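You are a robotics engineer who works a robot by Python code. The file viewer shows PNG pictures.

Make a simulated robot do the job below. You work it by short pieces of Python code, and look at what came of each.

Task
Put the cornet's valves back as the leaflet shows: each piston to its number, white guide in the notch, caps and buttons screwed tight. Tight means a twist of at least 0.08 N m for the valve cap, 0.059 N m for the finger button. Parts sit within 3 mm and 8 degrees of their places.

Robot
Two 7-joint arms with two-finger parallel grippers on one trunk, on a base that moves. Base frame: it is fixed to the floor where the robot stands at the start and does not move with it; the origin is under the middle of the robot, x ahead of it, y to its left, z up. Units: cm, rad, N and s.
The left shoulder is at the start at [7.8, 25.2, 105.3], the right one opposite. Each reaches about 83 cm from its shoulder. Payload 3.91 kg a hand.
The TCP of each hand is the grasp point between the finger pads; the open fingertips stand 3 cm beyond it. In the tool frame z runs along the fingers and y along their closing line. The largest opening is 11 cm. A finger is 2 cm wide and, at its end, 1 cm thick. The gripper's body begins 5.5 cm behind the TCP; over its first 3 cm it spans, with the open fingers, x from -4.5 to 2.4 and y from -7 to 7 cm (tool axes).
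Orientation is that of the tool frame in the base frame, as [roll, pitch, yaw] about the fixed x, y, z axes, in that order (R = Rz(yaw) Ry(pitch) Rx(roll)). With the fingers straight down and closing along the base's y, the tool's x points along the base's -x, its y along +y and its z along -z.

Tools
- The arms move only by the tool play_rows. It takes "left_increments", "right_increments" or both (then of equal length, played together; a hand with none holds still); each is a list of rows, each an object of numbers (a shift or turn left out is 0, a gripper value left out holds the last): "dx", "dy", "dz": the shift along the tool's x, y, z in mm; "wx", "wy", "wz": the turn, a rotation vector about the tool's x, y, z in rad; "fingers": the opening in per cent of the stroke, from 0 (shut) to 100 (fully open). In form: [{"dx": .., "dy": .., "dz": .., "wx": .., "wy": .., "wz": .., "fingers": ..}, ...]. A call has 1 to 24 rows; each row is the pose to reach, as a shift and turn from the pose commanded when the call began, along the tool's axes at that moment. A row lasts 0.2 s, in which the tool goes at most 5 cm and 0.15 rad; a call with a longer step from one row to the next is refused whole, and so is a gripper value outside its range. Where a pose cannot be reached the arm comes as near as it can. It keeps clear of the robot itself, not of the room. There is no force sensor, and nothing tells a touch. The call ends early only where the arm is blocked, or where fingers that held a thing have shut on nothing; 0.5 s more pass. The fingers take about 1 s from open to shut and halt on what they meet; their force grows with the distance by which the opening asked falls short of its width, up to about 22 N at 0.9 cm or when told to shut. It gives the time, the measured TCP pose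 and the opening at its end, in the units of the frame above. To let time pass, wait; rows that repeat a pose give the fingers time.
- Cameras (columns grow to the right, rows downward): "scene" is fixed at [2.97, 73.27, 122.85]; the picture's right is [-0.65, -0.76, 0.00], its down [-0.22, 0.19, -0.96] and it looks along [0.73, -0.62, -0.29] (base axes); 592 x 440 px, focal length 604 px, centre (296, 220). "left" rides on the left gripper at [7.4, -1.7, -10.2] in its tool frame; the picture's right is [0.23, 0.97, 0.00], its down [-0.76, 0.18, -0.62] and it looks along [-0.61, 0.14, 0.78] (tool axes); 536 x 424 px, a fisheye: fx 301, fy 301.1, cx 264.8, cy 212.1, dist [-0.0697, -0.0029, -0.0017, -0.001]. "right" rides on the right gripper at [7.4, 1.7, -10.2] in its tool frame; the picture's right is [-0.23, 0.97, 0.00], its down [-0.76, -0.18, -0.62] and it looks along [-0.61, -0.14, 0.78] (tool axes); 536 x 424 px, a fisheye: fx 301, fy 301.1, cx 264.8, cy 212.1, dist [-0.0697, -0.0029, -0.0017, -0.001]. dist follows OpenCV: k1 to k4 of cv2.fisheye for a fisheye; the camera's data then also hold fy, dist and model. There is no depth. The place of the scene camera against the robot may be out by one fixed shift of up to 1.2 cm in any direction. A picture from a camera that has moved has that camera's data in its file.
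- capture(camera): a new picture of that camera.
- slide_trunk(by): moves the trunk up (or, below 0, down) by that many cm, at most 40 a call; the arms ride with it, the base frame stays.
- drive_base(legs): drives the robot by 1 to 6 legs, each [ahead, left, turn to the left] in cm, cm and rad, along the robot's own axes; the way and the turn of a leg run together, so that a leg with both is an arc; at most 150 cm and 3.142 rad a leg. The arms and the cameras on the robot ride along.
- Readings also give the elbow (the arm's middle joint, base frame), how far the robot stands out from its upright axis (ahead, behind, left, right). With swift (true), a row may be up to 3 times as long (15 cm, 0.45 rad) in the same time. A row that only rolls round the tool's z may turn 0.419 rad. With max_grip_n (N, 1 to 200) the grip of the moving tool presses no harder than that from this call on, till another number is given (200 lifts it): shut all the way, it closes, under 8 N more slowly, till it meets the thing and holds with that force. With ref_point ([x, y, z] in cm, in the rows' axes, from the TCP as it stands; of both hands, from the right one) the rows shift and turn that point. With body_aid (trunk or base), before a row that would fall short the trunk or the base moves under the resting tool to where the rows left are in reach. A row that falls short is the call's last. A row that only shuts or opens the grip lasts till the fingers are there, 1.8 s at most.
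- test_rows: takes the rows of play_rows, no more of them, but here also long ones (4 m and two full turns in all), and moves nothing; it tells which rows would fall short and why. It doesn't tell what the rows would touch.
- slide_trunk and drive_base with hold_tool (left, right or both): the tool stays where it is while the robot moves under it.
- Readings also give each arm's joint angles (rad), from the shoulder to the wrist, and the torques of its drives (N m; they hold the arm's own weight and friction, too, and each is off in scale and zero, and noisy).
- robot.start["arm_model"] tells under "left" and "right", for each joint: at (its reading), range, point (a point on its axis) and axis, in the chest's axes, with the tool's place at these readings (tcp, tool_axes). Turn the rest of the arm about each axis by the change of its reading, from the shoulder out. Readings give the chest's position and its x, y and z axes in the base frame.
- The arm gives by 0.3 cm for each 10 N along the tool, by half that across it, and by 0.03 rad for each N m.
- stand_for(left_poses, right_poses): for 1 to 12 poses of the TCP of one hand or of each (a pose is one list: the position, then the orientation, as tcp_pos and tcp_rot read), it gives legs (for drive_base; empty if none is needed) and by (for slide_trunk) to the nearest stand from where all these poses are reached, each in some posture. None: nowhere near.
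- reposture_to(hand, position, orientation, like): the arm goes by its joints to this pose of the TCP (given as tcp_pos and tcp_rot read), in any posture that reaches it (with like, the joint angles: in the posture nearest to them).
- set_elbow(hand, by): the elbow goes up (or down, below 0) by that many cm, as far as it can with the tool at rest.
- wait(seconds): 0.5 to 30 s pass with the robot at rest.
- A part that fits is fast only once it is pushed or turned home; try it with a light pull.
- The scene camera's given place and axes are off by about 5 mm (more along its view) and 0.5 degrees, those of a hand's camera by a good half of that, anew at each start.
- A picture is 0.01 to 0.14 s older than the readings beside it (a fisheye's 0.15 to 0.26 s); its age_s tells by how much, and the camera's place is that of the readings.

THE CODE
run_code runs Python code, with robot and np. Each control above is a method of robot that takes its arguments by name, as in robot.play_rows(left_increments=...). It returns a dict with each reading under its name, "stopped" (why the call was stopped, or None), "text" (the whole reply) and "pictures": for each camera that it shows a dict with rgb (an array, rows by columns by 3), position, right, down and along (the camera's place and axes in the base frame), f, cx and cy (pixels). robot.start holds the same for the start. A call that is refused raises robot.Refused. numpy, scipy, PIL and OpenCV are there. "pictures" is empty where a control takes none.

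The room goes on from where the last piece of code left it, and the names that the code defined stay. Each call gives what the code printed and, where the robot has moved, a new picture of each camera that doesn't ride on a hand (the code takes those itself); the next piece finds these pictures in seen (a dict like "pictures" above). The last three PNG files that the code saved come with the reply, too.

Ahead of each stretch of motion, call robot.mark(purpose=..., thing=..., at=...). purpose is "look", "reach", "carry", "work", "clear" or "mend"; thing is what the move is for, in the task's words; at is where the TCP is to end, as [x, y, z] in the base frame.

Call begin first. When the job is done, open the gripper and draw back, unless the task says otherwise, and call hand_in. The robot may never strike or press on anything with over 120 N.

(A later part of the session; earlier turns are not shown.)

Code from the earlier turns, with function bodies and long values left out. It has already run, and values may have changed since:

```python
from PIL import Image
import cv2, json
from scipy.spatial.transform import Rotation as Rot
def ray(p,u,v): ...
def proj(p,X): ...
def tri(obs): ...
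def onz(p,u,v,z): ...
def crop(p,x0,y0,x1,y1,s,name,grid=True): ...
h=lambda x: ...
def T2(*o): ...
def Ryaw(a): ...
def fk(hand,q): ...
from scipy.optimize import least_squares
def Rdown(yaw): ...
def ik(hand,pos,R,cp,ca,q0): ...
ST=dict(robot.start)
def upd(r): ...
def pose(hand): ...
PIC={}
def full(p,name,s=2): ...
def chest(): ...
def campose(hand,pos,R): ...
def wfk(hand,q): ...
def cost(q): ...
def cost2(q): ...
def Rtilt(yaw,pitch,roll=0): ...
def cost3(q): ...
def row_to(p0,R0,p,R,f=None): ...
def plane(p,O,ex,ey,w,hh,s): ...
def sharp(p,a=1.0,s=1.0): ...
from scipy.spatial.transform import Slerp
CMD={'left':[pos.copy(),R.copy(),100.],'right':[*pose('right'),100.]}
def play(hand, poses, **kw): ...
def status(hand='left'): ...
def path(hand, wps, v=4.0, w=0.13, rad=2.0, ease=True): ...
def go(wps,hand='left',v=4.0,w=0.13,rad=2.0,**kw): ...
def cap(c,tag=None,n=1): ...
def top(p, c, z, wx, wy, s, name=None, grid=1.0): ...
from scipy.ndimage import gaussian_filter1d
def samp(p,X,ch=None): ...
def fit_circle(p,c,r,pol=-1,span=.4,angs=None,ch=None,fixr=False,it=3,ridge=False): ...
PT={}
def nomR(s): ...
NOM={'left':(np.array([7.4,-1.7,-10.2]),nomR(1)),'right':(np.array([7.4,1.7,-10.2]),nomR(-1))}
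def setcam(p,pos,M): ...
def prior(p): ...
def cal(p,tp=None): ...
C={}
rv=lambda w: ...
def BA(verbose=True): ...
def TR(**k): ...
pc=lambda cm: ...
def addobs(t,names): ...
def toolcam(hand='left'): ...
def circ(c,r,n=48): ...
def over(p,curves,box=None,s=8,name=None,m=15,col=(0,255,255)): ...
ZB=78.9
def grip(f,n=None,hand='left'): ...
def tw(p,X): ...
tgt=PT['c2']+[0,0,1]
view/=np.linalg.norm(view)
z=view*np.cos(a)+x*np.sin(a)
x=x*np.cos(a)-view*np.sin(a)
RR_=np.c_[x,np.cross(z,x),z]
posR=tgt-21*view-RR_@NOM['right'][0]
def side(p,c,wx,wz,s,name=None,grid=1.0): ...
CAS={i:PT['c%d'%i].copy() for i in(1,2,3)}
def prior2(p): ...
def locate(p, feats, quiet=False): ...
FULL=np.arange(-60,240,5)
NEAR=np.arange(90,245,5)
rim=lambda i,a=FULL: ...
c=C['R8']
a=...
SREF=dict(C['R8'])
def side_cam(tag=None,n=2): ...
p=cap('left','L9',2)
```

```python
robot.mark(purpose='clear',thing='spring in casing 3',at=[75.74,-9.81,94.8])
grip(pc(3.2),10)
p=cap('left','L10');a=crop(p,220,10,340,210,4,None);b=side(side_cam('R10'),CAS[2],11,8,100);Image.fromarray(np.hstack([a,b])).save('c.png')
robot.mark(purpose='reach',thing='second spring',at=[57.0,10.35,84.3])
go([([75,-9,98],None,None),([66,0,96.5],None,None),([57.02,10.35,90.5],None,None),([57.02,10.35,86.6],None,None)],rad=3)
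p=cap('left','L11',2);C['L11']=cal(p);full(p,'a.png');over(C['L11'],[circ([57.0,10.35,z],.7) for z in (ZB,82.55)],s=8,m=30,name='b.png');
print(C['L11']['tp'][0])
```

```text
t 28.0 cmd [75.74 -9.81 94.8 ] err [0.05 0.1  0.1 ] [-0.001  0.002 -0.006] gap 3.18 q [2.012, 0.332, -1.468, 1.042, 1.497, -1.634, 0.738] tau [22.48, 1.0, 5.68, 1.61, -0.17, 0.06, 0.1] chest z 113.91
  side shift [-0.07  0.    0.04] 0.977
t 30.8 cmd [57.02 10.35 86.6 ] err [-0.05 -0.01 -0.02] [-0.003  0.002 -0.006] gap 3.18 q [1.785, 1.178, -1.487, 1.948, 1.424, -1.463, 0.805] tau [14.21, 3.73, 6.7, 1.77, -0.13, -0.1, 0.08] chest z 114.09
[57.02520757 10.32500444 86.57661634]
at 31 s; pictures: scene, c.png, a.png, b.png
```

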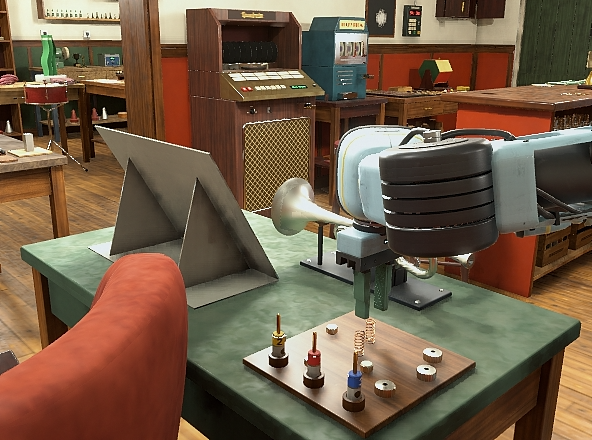

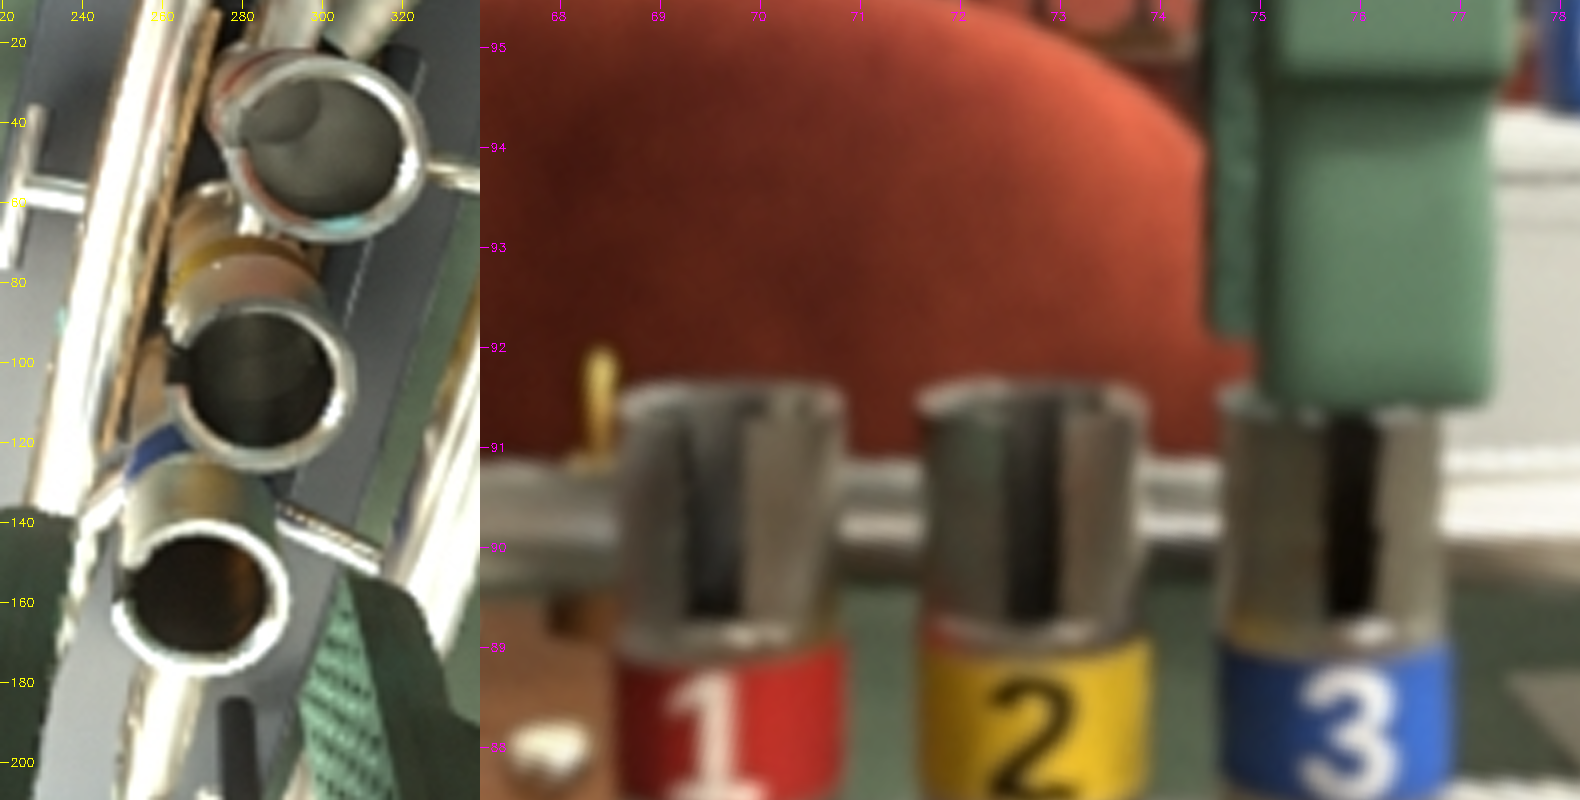

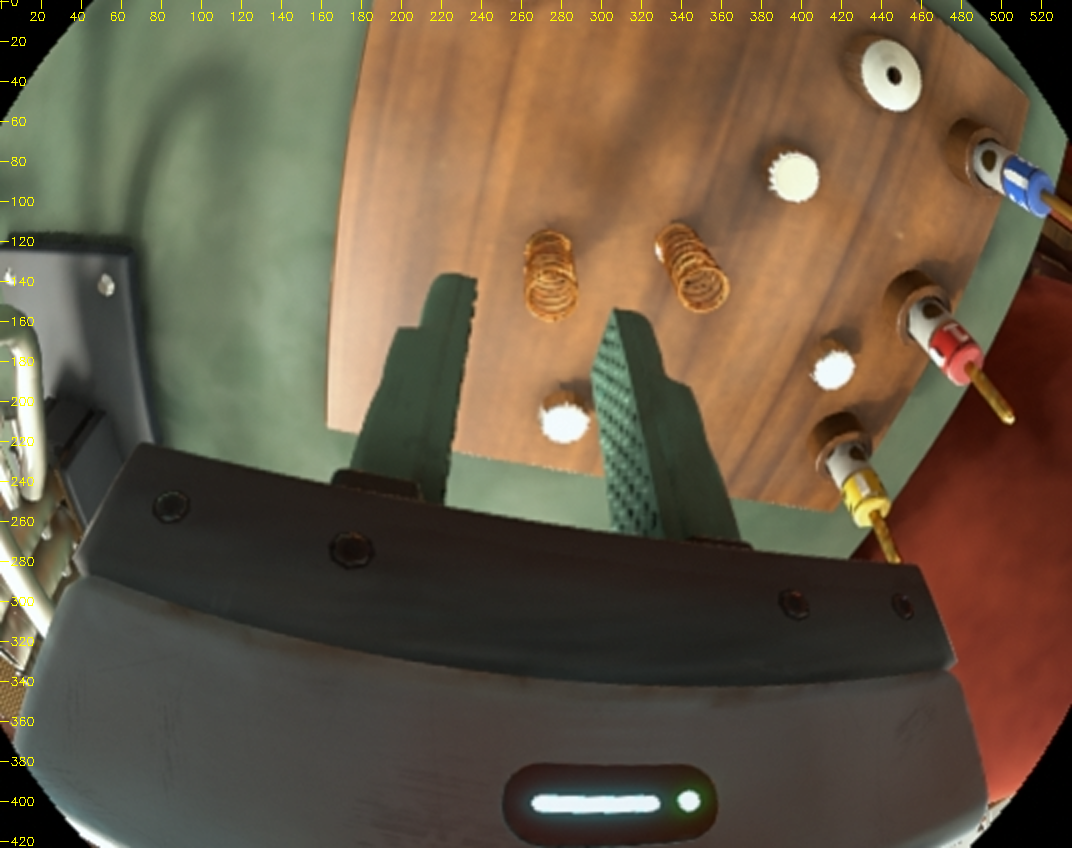

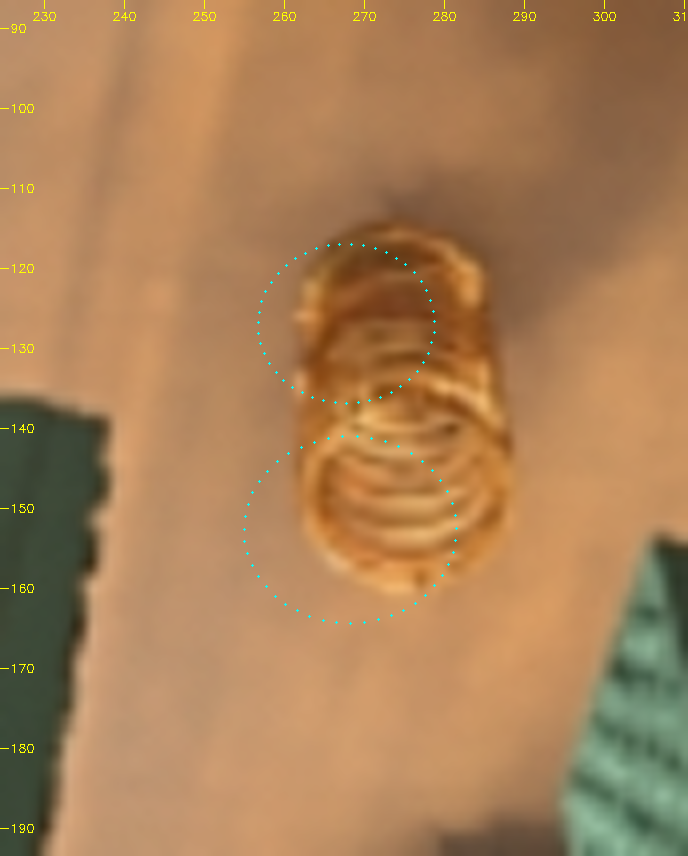

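```python
a=onz(C['L11'],275.3,148.2,82.55);b=onz(C['L11'],273.5,124.8,ZB);print(a,b);sA=(a+b)/2
crop(PIC['L11'],400,50,536,290,5,'c.png')
cap('scene','S11',2)
go([([sA[0],sA[1]+.02,85.6],None,None),([sA[0],sA[1]+.02,84.3],None,None)],v=1.5,rad=.4)
grip(0,7)
p=cap('left','L12',2);C['L12']=cal(p)
assert 1.0<ST['left_finger_gap']<1.6
robot.mark(purpose='carry',thing='spring into casing 2',at=[72.75,-9.9,94.8])
go([([sA[0],sA[1],92],None,None),([71.3,-8,99.5],None,None),([72.8,-9.9,97.25],None,None)],rad=4)
p=cap('left','L13',2);FAR=np.arange(-60,100,5);c=C['L13']=locate(p,[rim(1),rim(2,NEAR)]);print('spring bottom',(tw(c,[0,0,5.35])-CAS[2]).round(2))
over(c,[circ(CAS[i],1.115) for i in(1,2)]+[tw(c,circ([0,0,z],.7)) for z in(5.35,1.7)],s=7,m=10,name='a.png')
side(sharp(side_cam('R13'),1,1.3),CAS[2],9,7,100,'b.png');
```

```text
[56.6320817  10.63093317 82.55      ] [56.75160229 10.65670411 78.9       ]
t 31.8 cmd [56.69 10.66 84.3 ] err [ 0.11 -0.01 -0.07] [-0.001  0.002 -0.006] gap 3.18 q [1.74, 1.176, -1.503, 1.937, 1.386, -1.415, 0.803] tau [13.3, 4.25, 6.34, 2.27, -0.21, 0.07, 0.06] chest z 114.09
t 33.4 cmd [56.69 10.66 84.3 ] err [ 0.11 -0.01 -0.07] [-0.001  0.002 -0.006] gap 1.39 q [1.74, 1.176, -1.503, 1.937, 1.386, -1.415, 0.803] tau [13.16, 4.4, 6.33, 2.39, -0.21, 0.02, 0.06] chest z 114.09
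t 35.9 cmd [72.8  -9.9  97.25] err [ 0.08 -0.28  0.02] [-0.001  0.004 -0.006] gap 1.39 q [2.028, 0.4, -1.435, 1.222, 1.513, -1.689, 0.848] tau [21.07, 1.75, 6.51, 1.78, -0.26, 0.03, 0.08] chest z 114.05
  feat [69.7 -9.8 91.5] (array([ 0.057, -0.087]), np.float64(0.019), 60, 60)
  feat [72.7 -9.8 91.5] (array([ 0.049, -0.071]), np.float64(0.011), 31, 31)
  tool at [ 72.843 -10.054  97.302] minus cmd [ 0.043 -0.154  0.052] minus reading [-0.056  0.081  0.005] rot vs cmd [ 0.0002  0.0052 -0.0055]
spring bottom [ 0.12 -0.29  0.48]
  side shift [-0.08  0.    0.08] 0.99
at 36 s; pictures: scene, c.png, a.png, b.png
```

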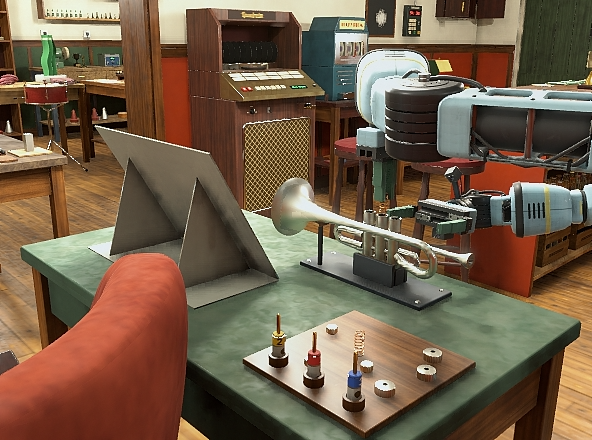

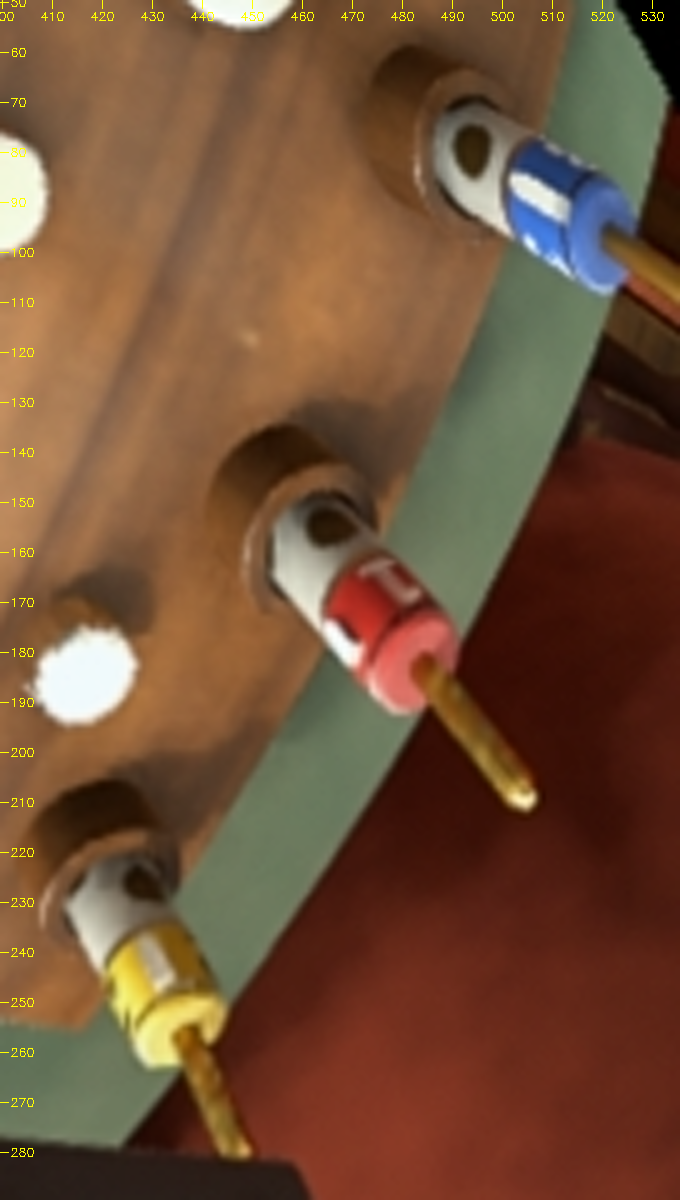

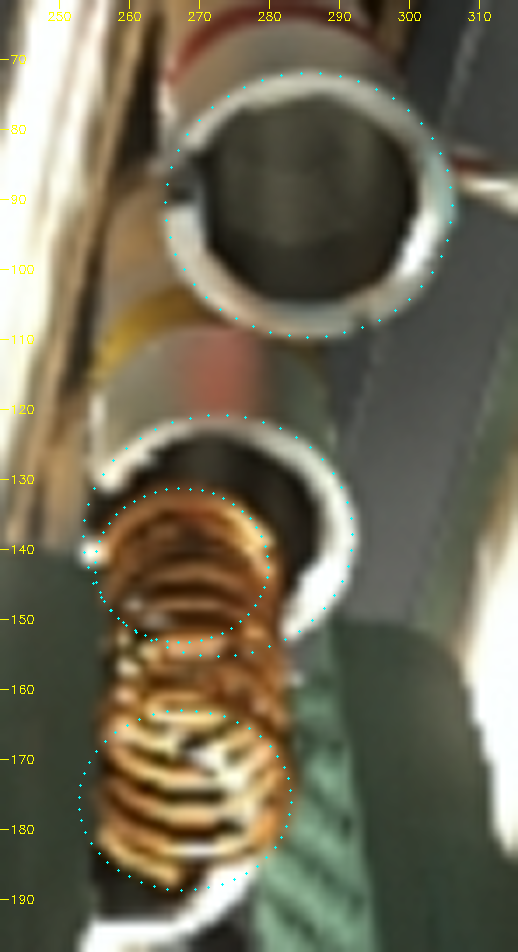

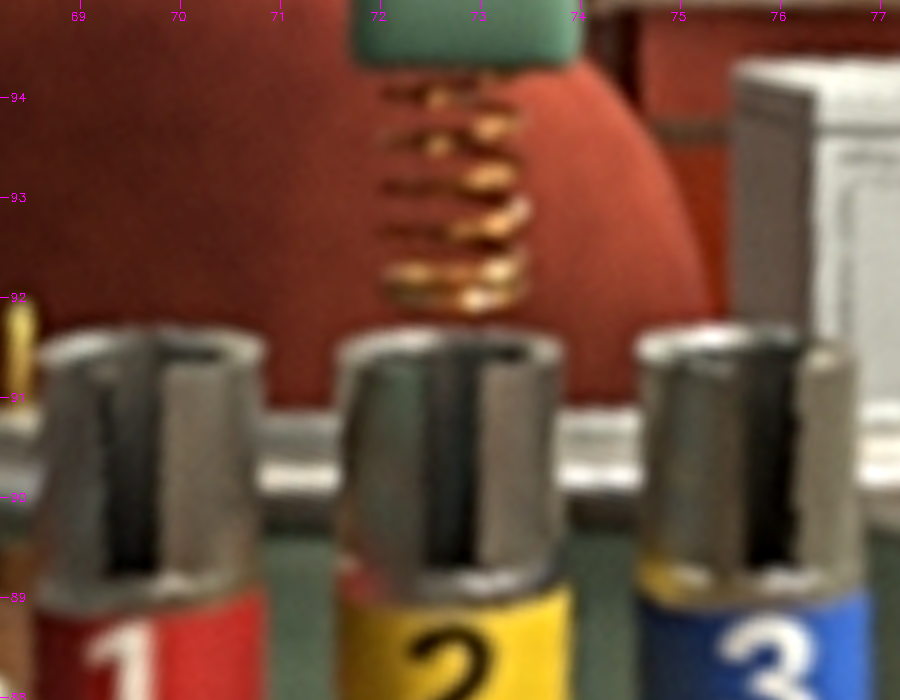

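```python
def rel(d,R=None,v=.6,f=None,**kw): return go([(CMD['left'][0]+np.array(d,float),R,f)],v=v,**kw)
rel([-.08,.26,-.28])
p=cap('left','L14',2);c=C['L14']=locate(p,[rim(1),rim(2,NEAR)]);e=tw(c,[0,0,5.35])-CAS[2];print('spring bottom',e.round(2))
if np.hypot(e[0]-.04,e[1])<.11:
    rel([-.5*(e[0]-.04),-.5*e[1],94.8-CMD['left'][0][2]])
    p=cap('left','L15',2);c=C['L15']=locate(p,[rim(1)])
crop(p,220,40,340,210,5,'a.png');side(sharp(side_cam('R15'),1,1.3),CAS[2],9,7,100,'b.png');
```

```text
t 36.6 cmd [72.72 -9.64 96.97] err [ 0.06 -0.06 -0.08] [-0.001  0.002 -0.006] gap 1.39 q [2.021, 0.414, -1.435, 1.239, 1.51, -1.684, 0.852] tau [21.22, 1.71, 6.28, 1.61, -0.19, 0.08, 0.15] chest z 114.05
  feat [69.7 -9.8 91.5] (array([0.002, 0.024]), np.float64(0.008), 60, 60)
  feat [72.7 -9.8 91.5] (array([-0.016,  0.027]), np.float64(0.014), 31, 31)
  tool at [72.809 -9.731 96.902] minus cmd [ 0.089 -0.091 -0.068] minus reading [-0.001 -0.026  0.012] rot vs cmd [-0.0004  0.001  -0.0047]
spring bottom [0.1  0.03 0.08]
t 38.0 cmd [72.69 -9.66 94.8 ] err [-0.04 -0.05  0.07] [-0.001  0.002 -0.006] gap 1.39 q [2.011, 0.419, -1.475, 1.243, 1.513, -1.639, 0.853] tau [21.13, 1.86, 6.47, 1.8, -0.2, 0.07, 0.04] chest z 113.82
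  feat [69.7 -9.8 91.5] (array([-0.042, -0.001]), np.float64(0.014), 56, 60)
  tool at [72.733 -9.737 94.911] minus cmd [ 0.046 -0.082  0.111] minus reading [0.041 0.    0.002] rot vs cmd [-0.001   0.0023 -0.0047]
  side shift [-0.07  0.    0.05] 0.99
at 38 s; pictures: scene, a.png, b.png
```

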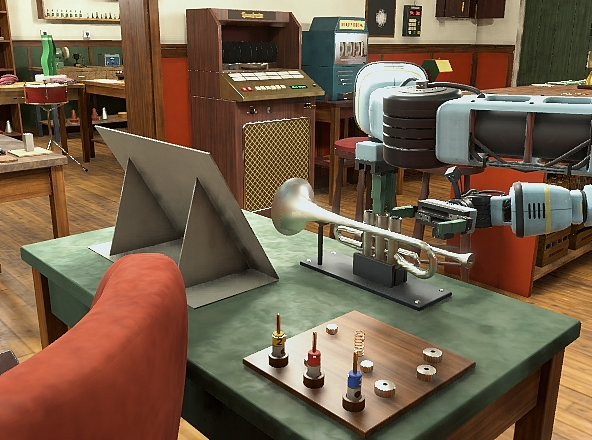

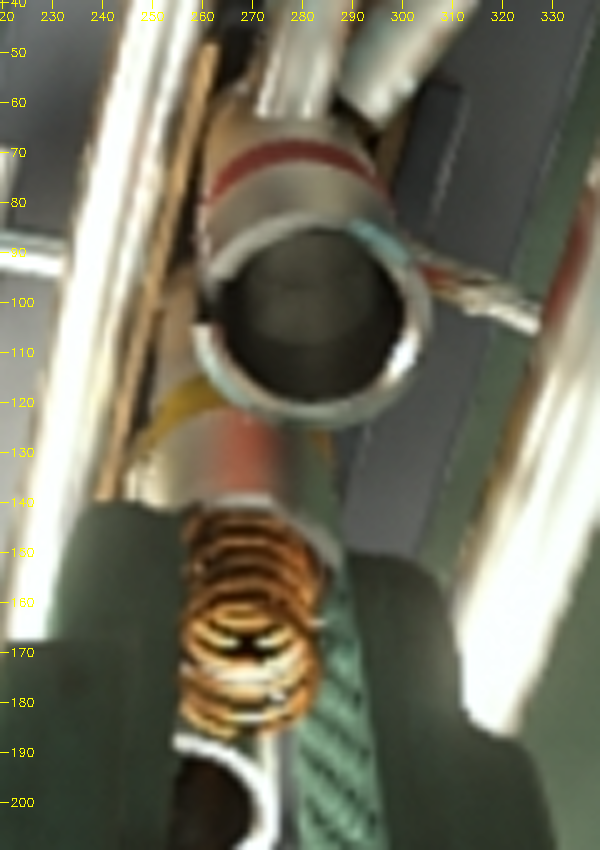

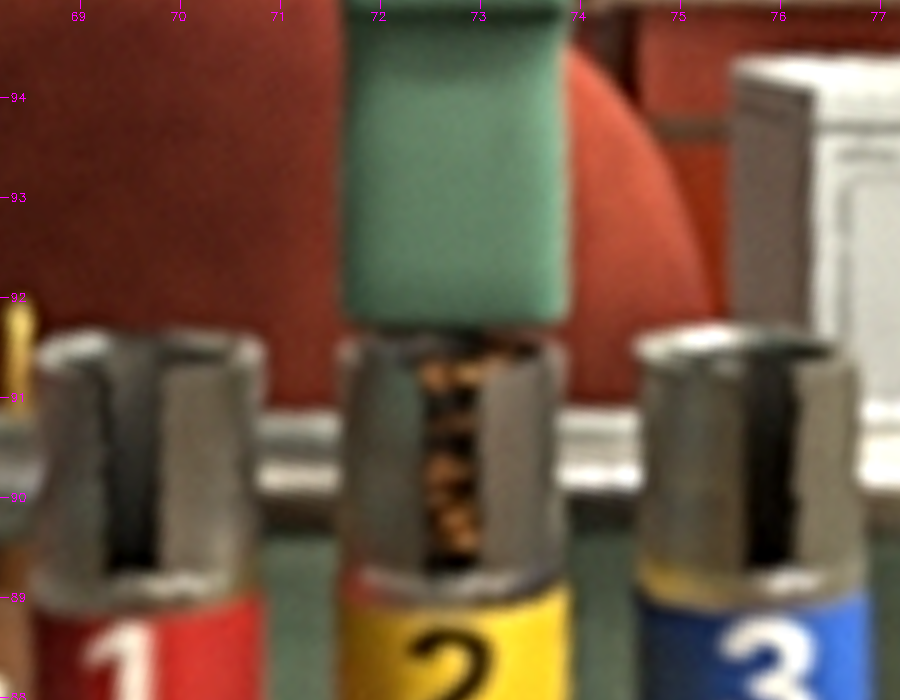

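```python
robot.mark(purpose='clear',thing='spring in casing 2',at=[72.7,-9.66,94.8])
grip(pc(3.2),10)
p=cap('left','L16');a=crop(p,220,10,340,210,3,None);b=side(side_cam('R16'),CAS[2],11,8,75);Image.fromarray(np.hstack([a,b])).save('c.png')
robot.mark(purpose='reach',thing='third spring',at=[55.23,14.6,84.3])
go([([72,-9,98],None,None),([64,2,96.5],None,None),([55.23,14.6,90.5],None,None),([55.23,14.6,86.6],None,None)],rad=3)
p=cap('left','L17',2);C['L17']=cal(p);full(p,'a.png');over(C['L17'],[circ([55.23,14.6,z],.7) for z in (ZB,82.55)],s=8,m=20,name='b.png');
print(C['L17']['tp'][0])
```

```text
t 38.6 cmd [72.69 -9.66 94.8 ] err [-0.03 -0.04  0.06] [-0.001  0.002 -0.006] gap 3.24 q [2.011, 0.419, -1.475, 1.243, 1.513, -1.639, 0.853] tau [21.75, 1.11, 6.25, 1.58, -0.22, 0.04, 0.1] chest z 113.82
  side shift [-0.07  0.    0.06] 0.982
t 41.6 cmd [55.23 14.6  86.6 ] err [ 0.06 -0.11  0.14] [-0.001  0.002 -0.006] gap 3.24 q [1.778, 1.292, -1.491, 1.962, 1.438, -1.438, 0.707] tau [12.03, 5.44, 6.61, 2.32, -0.27, 0.06, 0.02] chest z 114.08
[55.275576   14.51384159 86.65822968]
at 42 s; pictures: scene, c.png, a.png, b.png
```

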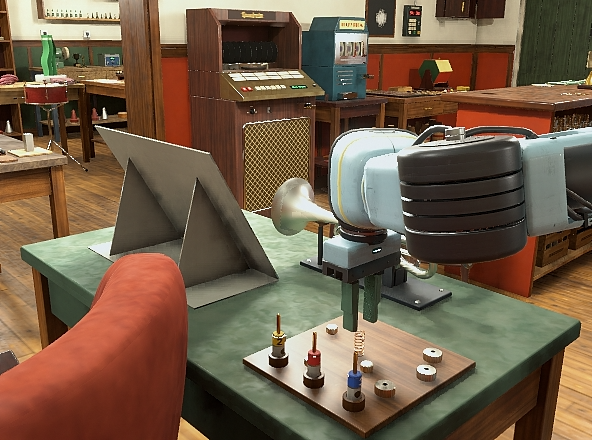

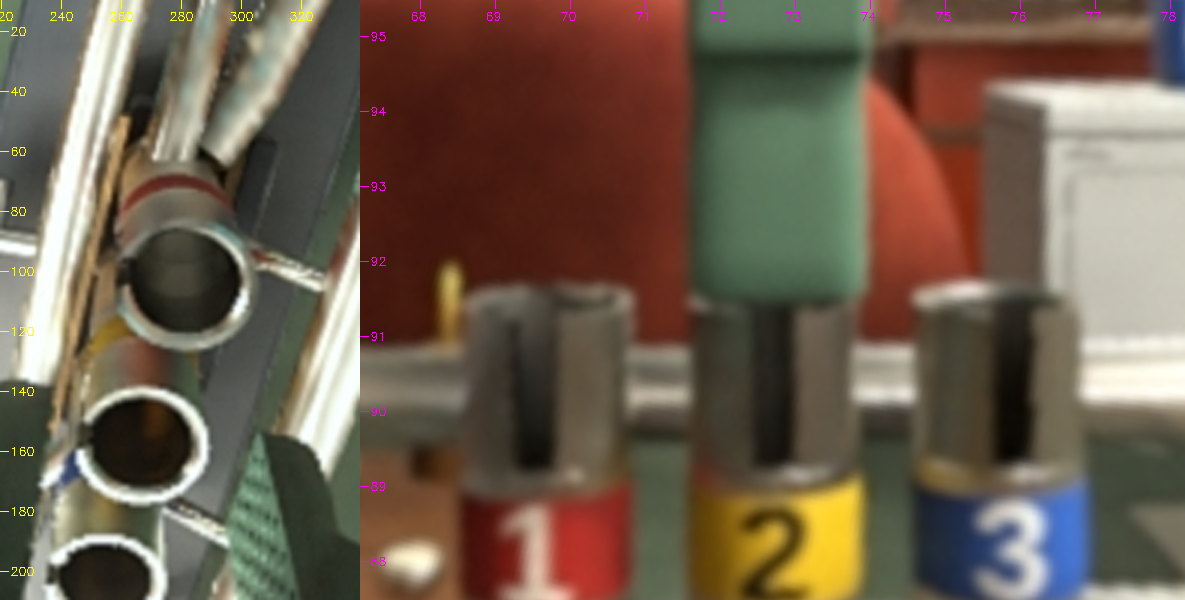

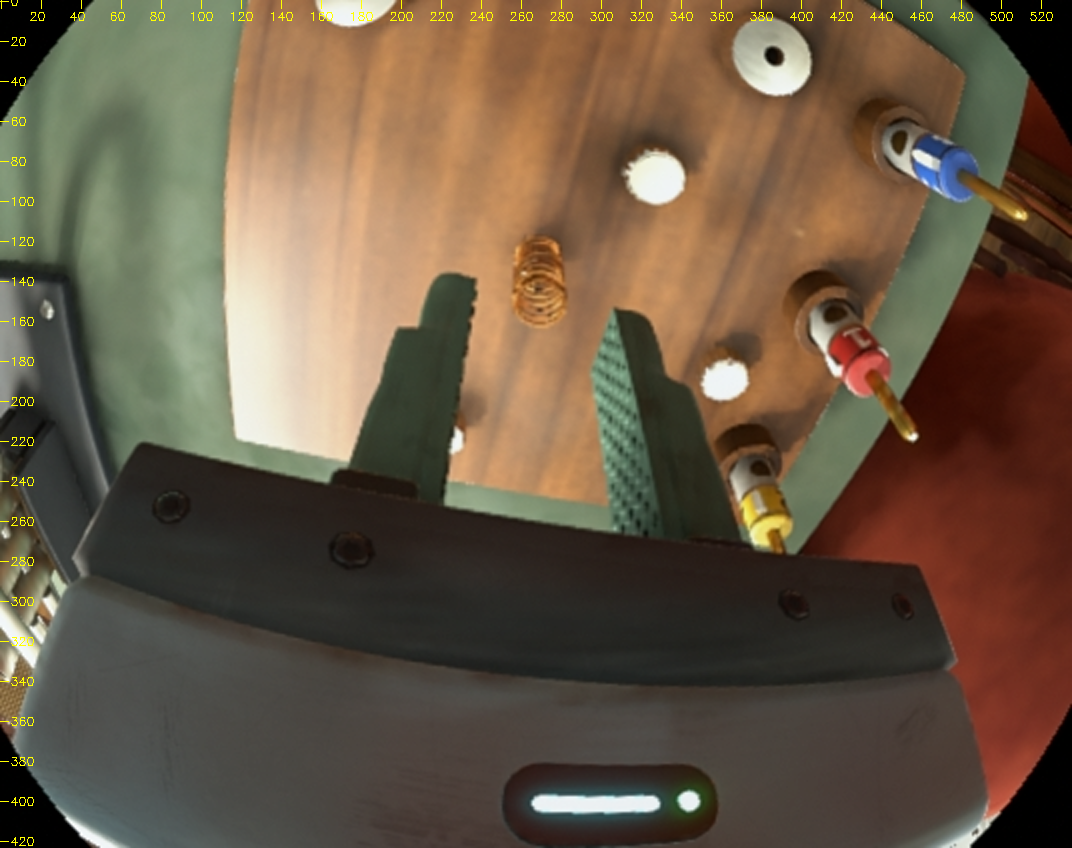

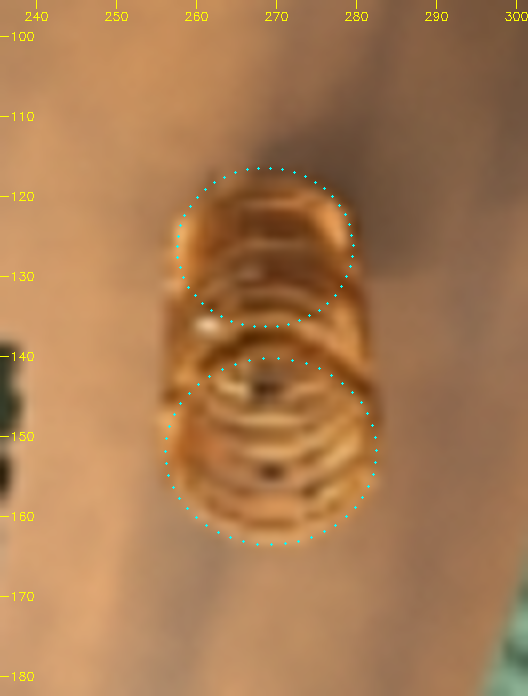

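```python
go([([55.22,14.64,84.3],None,None)],v=1.5)
grip(0,7)
p=cap('left','L18',3);C['L18']=cal(p);crop(p,340,20,536,290,4,'c.png')
assert 1.0<ST['left_finger_gap']<1.6
robot.mark(purpose='carry',thing='spring into casing 1',at=[69.7,-9.85,94.8])
go([([55.22,14.64,92],None,None),([68.5,-8,99.5],None,None),([69.68,-9.8,97.2],None,None)],rad=4)
p=cap('left','L19',2);c=C['L19']=locate(p,[rim(1,NEAR)]);print('spring bottom',(tw(c,[0,0,5.35])-CAS[1]).round(2))
over(c,[circ(CAS[i],1.115) for i in(1,2,3)]+[tw(c,circ([0,0,z],.7)) for z in(5.35,1.7)],s=7,m=10,name='a.png')
side(sharp(side_cam('R19'),1,1.3),CAS[2],9,7,100,'b.png');
```

```text
t 42.8 cmd [55.22 14.64 84.3 ] err [ 0.06 -0.06  0.  ] [-0.001  0.002 -0.006] gap 3.24 q [1.733, 1.285, -1.506, 1.946, 1.401, -1.386, 0.705] tau [11.63, 5.53, 6.43, 2.0, -0.19, 0.13, 0.08] chest z 114.08
t 44.6 cmd [55.22 14.64 84.3 ] err [ 0.1  -0.01 -0.03] [-0.001  0.002 -0.006] gap 1.38 q [1.733, 1.283, -1.506, 1.944, 1.401, -1.386, 0.705] tau [12.59, 5.37, 6.54, 2.24, -0.18, 0.0, 0.05] chest z 114.08
t 47.2 cmd [69.68 -9.8  97.2 ] err [-0.07 -0.2  -0.06] [ 0.001  0.006 -0.003] gap 1.38 q [2.021, 0.48, -1.433, 1.412, 1.531, -1.696, 0.958] tau [20.29, 2.04, 7.11, 1.65, -0.29, 0.11, 0.15] chest z 113.9
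  feat [69.7 -9.8 91.5] (array([-0.023, -0.512]), np.float64(0.007), 30, 31)
  tool at [69.629 -9.435 97.105] minus cmd [-0.051  0.365 -0.095] minus reading [0.018 0.496 0.009] rot vs cmd [ 0.002   0.0065 -0.0037]
spring bottom [-0.1   0.42  0.28]
  side shift [-0.08  0.    0.08] 0.99
at 47 s; pictures: scene, c.png, a.png, b.png
```

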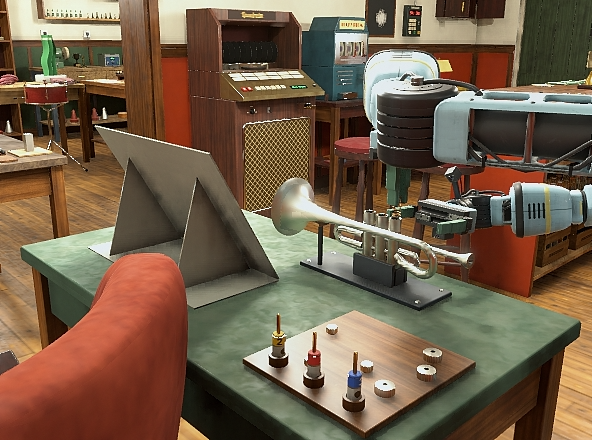

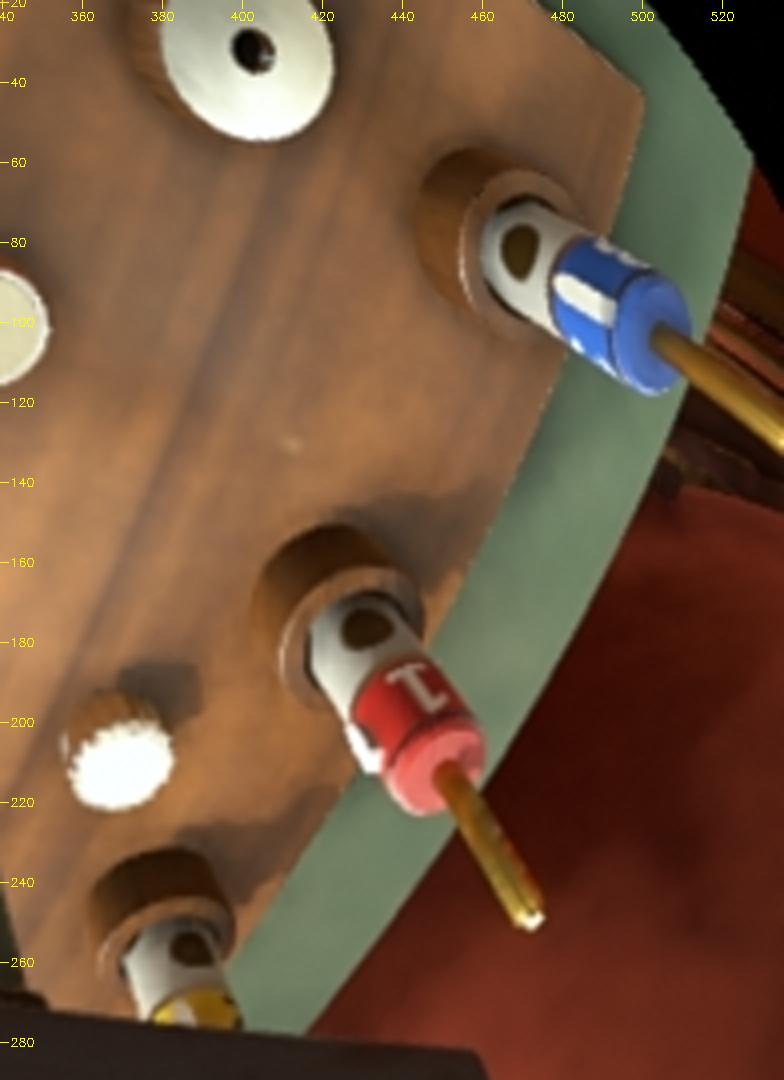

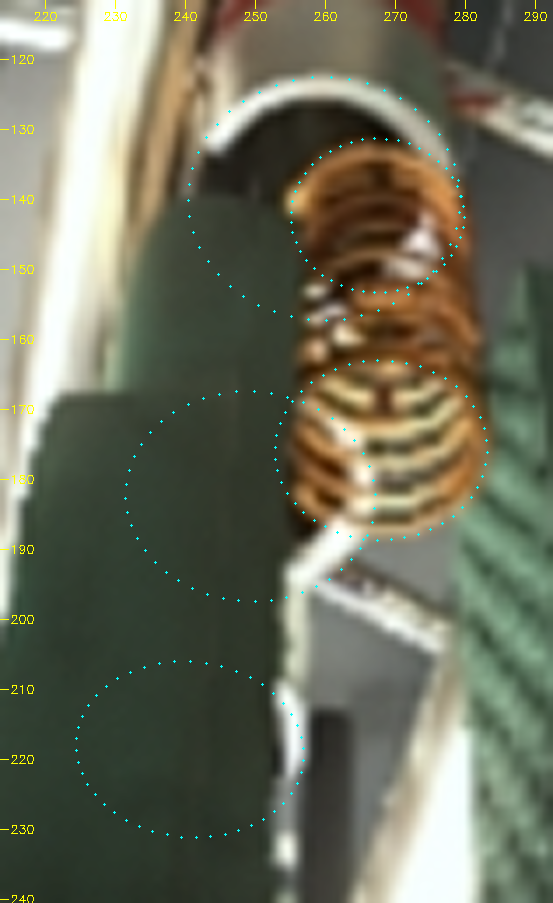

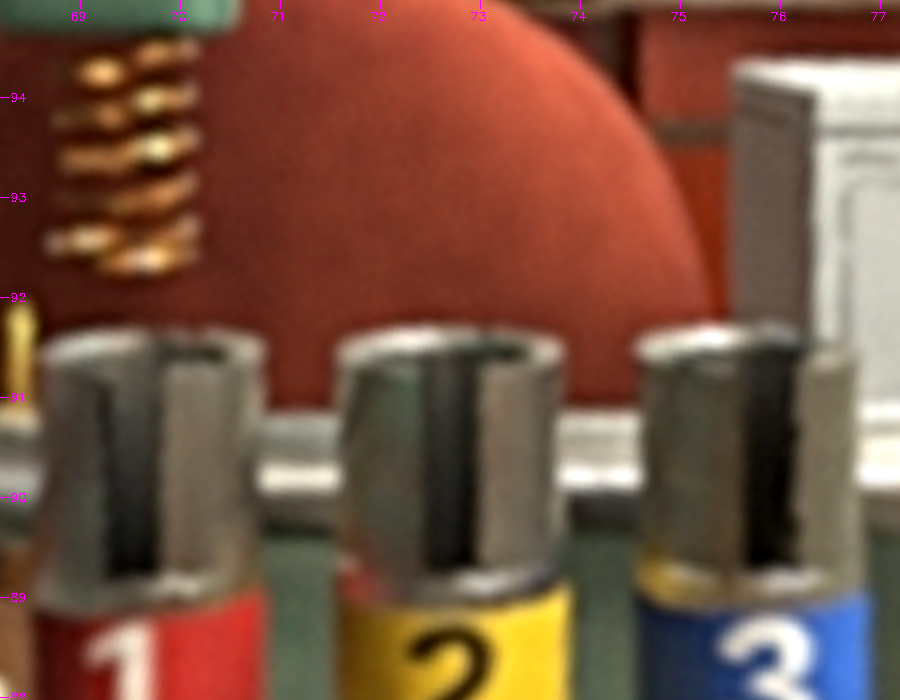

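```python
print([ (t,PIC[t]['age_s']) for t in ['L8','L8b','L13','L14','L19','R19']])
p=cap('left','L19b',1);print(p['age_s']);c=C['L19b']=locate(p,[rim(1,NEAR)]);print('spring bottom',(tw(c,[0,0,5.35])-CAS[1]).round(2))
over(c,[circ(CAS[i],1.115) for i in(1,)]+[tw(c,circ([0,0,z],.7)) for z in(5.35,1.7)],s=7,m=10,name='a.png')
side(sharp(side_cam('R19b',1),1,1.3),CAS[2],9,7,100,'b.png');
s_=cal(cap('scene'));print(s_['age_s']);over(s_,[circ(CAS[i],1.115) for i in(1,)]+[tw(c,circ([0,0,z],.7)) for z in(5.35,3)],s=14,m=15,name='c.png');
print(PIC['L19']['position'],p['position'])
```

```text
[('L8', 0.181), ('L8b', 0.191), ('L13', 0.177), ('L14', 0.193), ('L19', 0.194), ('R19', 0.186)]
0.194
  feat [69.7 -9.8 91.5] (array([-0.024, -0.511]), np.float64(0.007), 29, 31)
  tool at [69.629 -9.436 97.105] minus cmd [-0.051  0.364 -0.095] minus reading [0.018 0.496 0.009] rot vs cmd [ 0.002   0.0065 -0.0037]
spring bottom [-0.1   0.42  0.28]
  side shift [-0.08  0.    0.08] 0.989
0.116
[ 62.33 -11.77 107.3 ] [ 62.33 -11.77 107.3 ]
at 47 s; pictures: a.png, b.png, c.png
```

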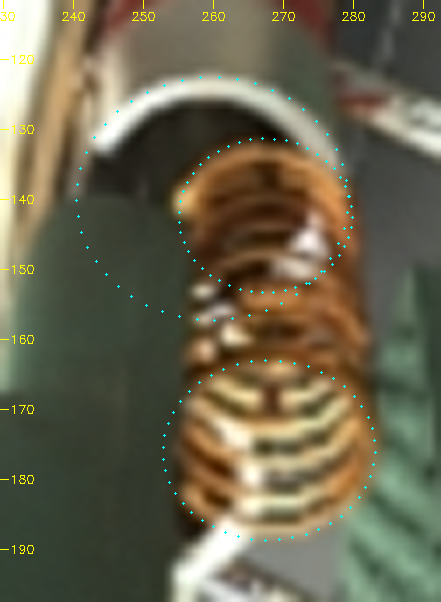

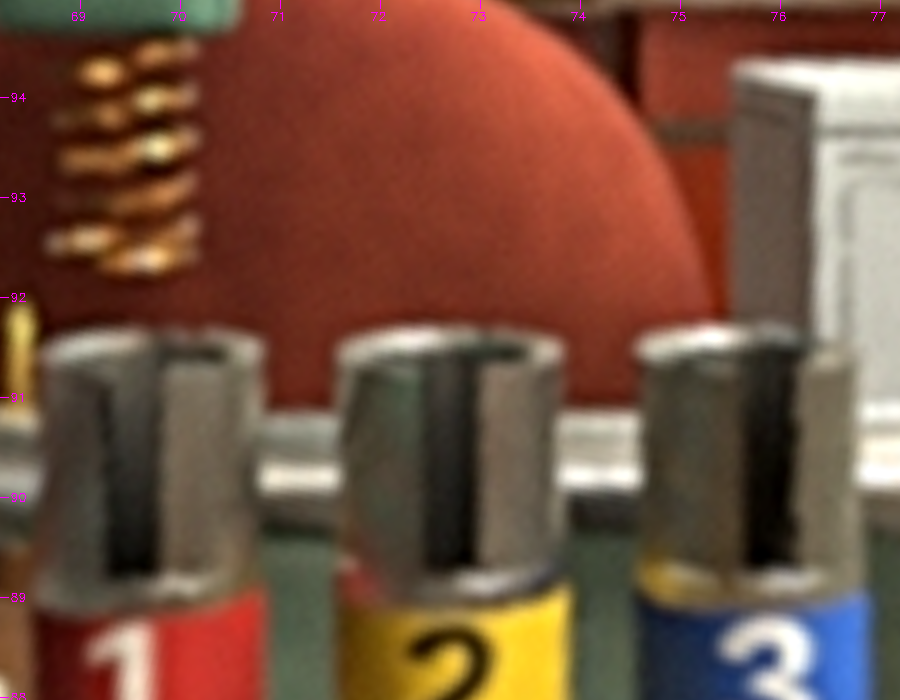

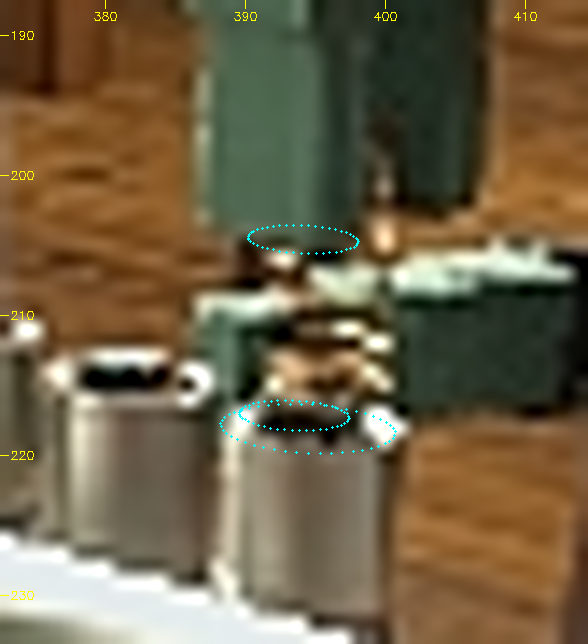

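```python
def settle(t=.5): upd(robot.wait(seconds=t));status()
settle()
p=cap('left','L19c',1);c=C['L19c']=locate(p,[rim(1,NEAR)]);print('spring bottom',(tw(c,[0,0,5.35])-CAS[1]).round(2))
over(c,[circ(CAS[i],1.115) for i in(1,)]+[tw(c,circ([0,0,z],.7)) for z in(5.35,1.7)],s=7,m=10,name='a.png')
side(sharp(side_cam('R19c',1),1,1.3),CAS[2],9,7,100,'b.png');
def path(hand,wps,v=4.0,w=0.13,rad=2.0,ease=True):
    P=[CMD[hand][0]];Rs=[CMD[hand][1]];F=[CMD[hand][2]]
    for p,R,f in wps:
        P.append(np.array(p,float));Rs.append(Rs[-1] if R is None else R);F.append(F[-1] if f is None else f)
    P=np.array(P);T=[0]
    for i in range(1,len(P)):
        T.append(T[-1]+max(np.linalg.norm(P[i]-P[i-1])/v,Rot.from_matrix(Rs[i-1].T@Rs[i]).magnitude()/w,1e-3))
    T=np.array(T);sl=Slerp(T,Rot.from_matrix(Rs))
    def at(t): return np.array([np.interp(t,T,P[:,k]) for k in range(3)])
    def sm(t):
        for i in range(1,len(T)-1):
            b=min(rad/v,(T[i]-T[i-1])/2,(T[i+1]-T[i])/2)
            if abs(t-T[i])<b:
                s=(t-T[i]+b)/(2*b);return (1-s)**2*at(T[i]-b)+2*s*(1-s)*P[i]+s*s*at(T[i]+b)
        return at(t)
    head,tail=([.5],[.6,.25,.04]) if v>=2 else([.6],[.5,.08]) if v>=1 else([.6],[.4])
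    n=max(0,int(np.ceil(T[-1]-sum(head)-sum(tail))));wt=np.array(head+[1]*n+tail)
    ts=np.minimum(np.cumsum(wt)/wt.sum()*T[-1],T[-1])
    chg=any(f is not None for _,_,f in wps)
    return [(sm(t),sl(t).as_matrix(),float(np.interp(t,T,F)) if chg else None) for t in ts]
```

```text
t 47.7 cmd [69.68 -9.8  97.2 ] err [-0.1  -0.17 -0.05] [ 0.     0.004 -0.003] gap 1.38 q [2.021, 0.483, -1.431, 1.415, 1.531, -1.693, 0.96] tau [20.13, 1.82, 6.57, 1.95, -0.17, 0.03, 0.07] chest z 113.9
  feat [69.7 -9.8 91.5] (array([ 0.046, -0.029]), np.float64(0.011), 30, 31)
  tool at [69.524 -9.892 97.262] minus cmd [-0.156 -0.092  0.062] minus reading [-0.043  0.028 -0.003] rot vs cmd [ 0.0006  0.0035 -0.0037]
spring bottom [-0.19 -0.04  0.44]
  side shift [-0.07  0.    0.05] 0.989
at 48 s; pictures: scene, a.png, b.png
```

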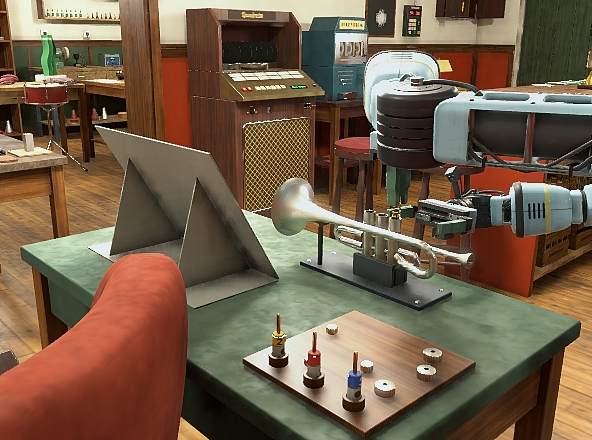

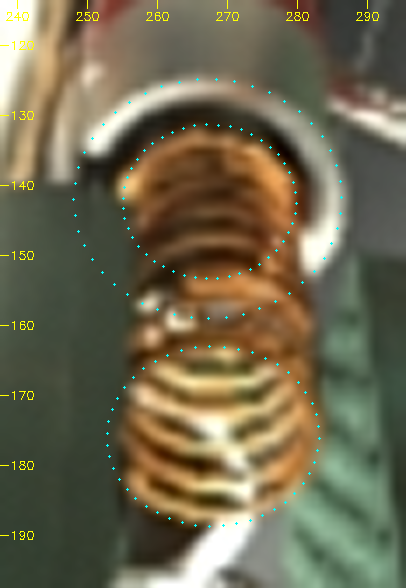

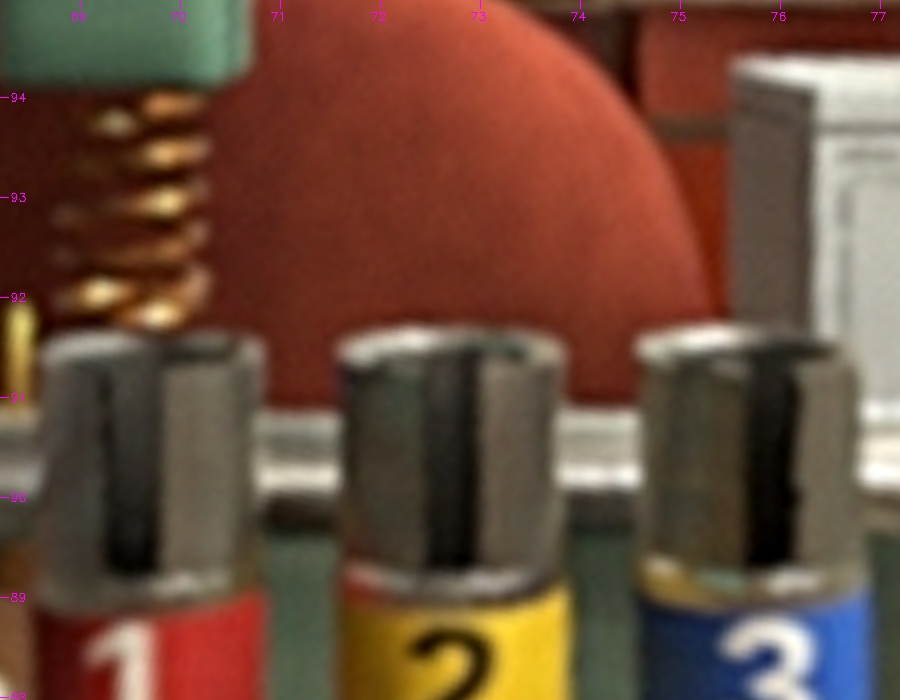

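```python
def insert(dxy,z1,v=.6,dz0=-.05,R=None,**kw):
    # first row: sideways correction; then straight down
    p0,R0,_=CMD['left'];R=R0 if R is None else R;a=p0+[dxy[0],dxy[1],dz0];b=np.array([a[0],a[1],z1])
    n=max(0,int(np.ceil(abs(a[2]-z1)/v-1.4)));wt=np.array([.35,.65]+[1]*n+[.4]);s=np.cumsum(wt)/wt.sum()
    r=play('left',[(a,R,None)]+[(a+(b-a)*x,R,None) for x in s],**kw);status();return r
insert([.14,.02],94.8)
p=cap('left','L20',1);crop(p,220,80,340,210,5,'a.png');side(sharp(side_cam('R20'),1,1.3),CAS[2],9,7,100,'b.png');
```

```text
t 49.4 cmd [69.82 -9.78 94.8 ] err [ 0.01 -0.03 -0.08] [ 0.     0.004 -0.003] gap 1.38 q [1.988, 0.483, -1.463, 1.407, 1.51, -1.644, 0.949] tau [20.19, 1.58, 6.75, 1.47, -0.2, 0.07, 0.11] chest z 113.98
  side shift [-0.07  0.    0.08] 0.988
at 49 s; pictures: scene, a.png, b.png
```

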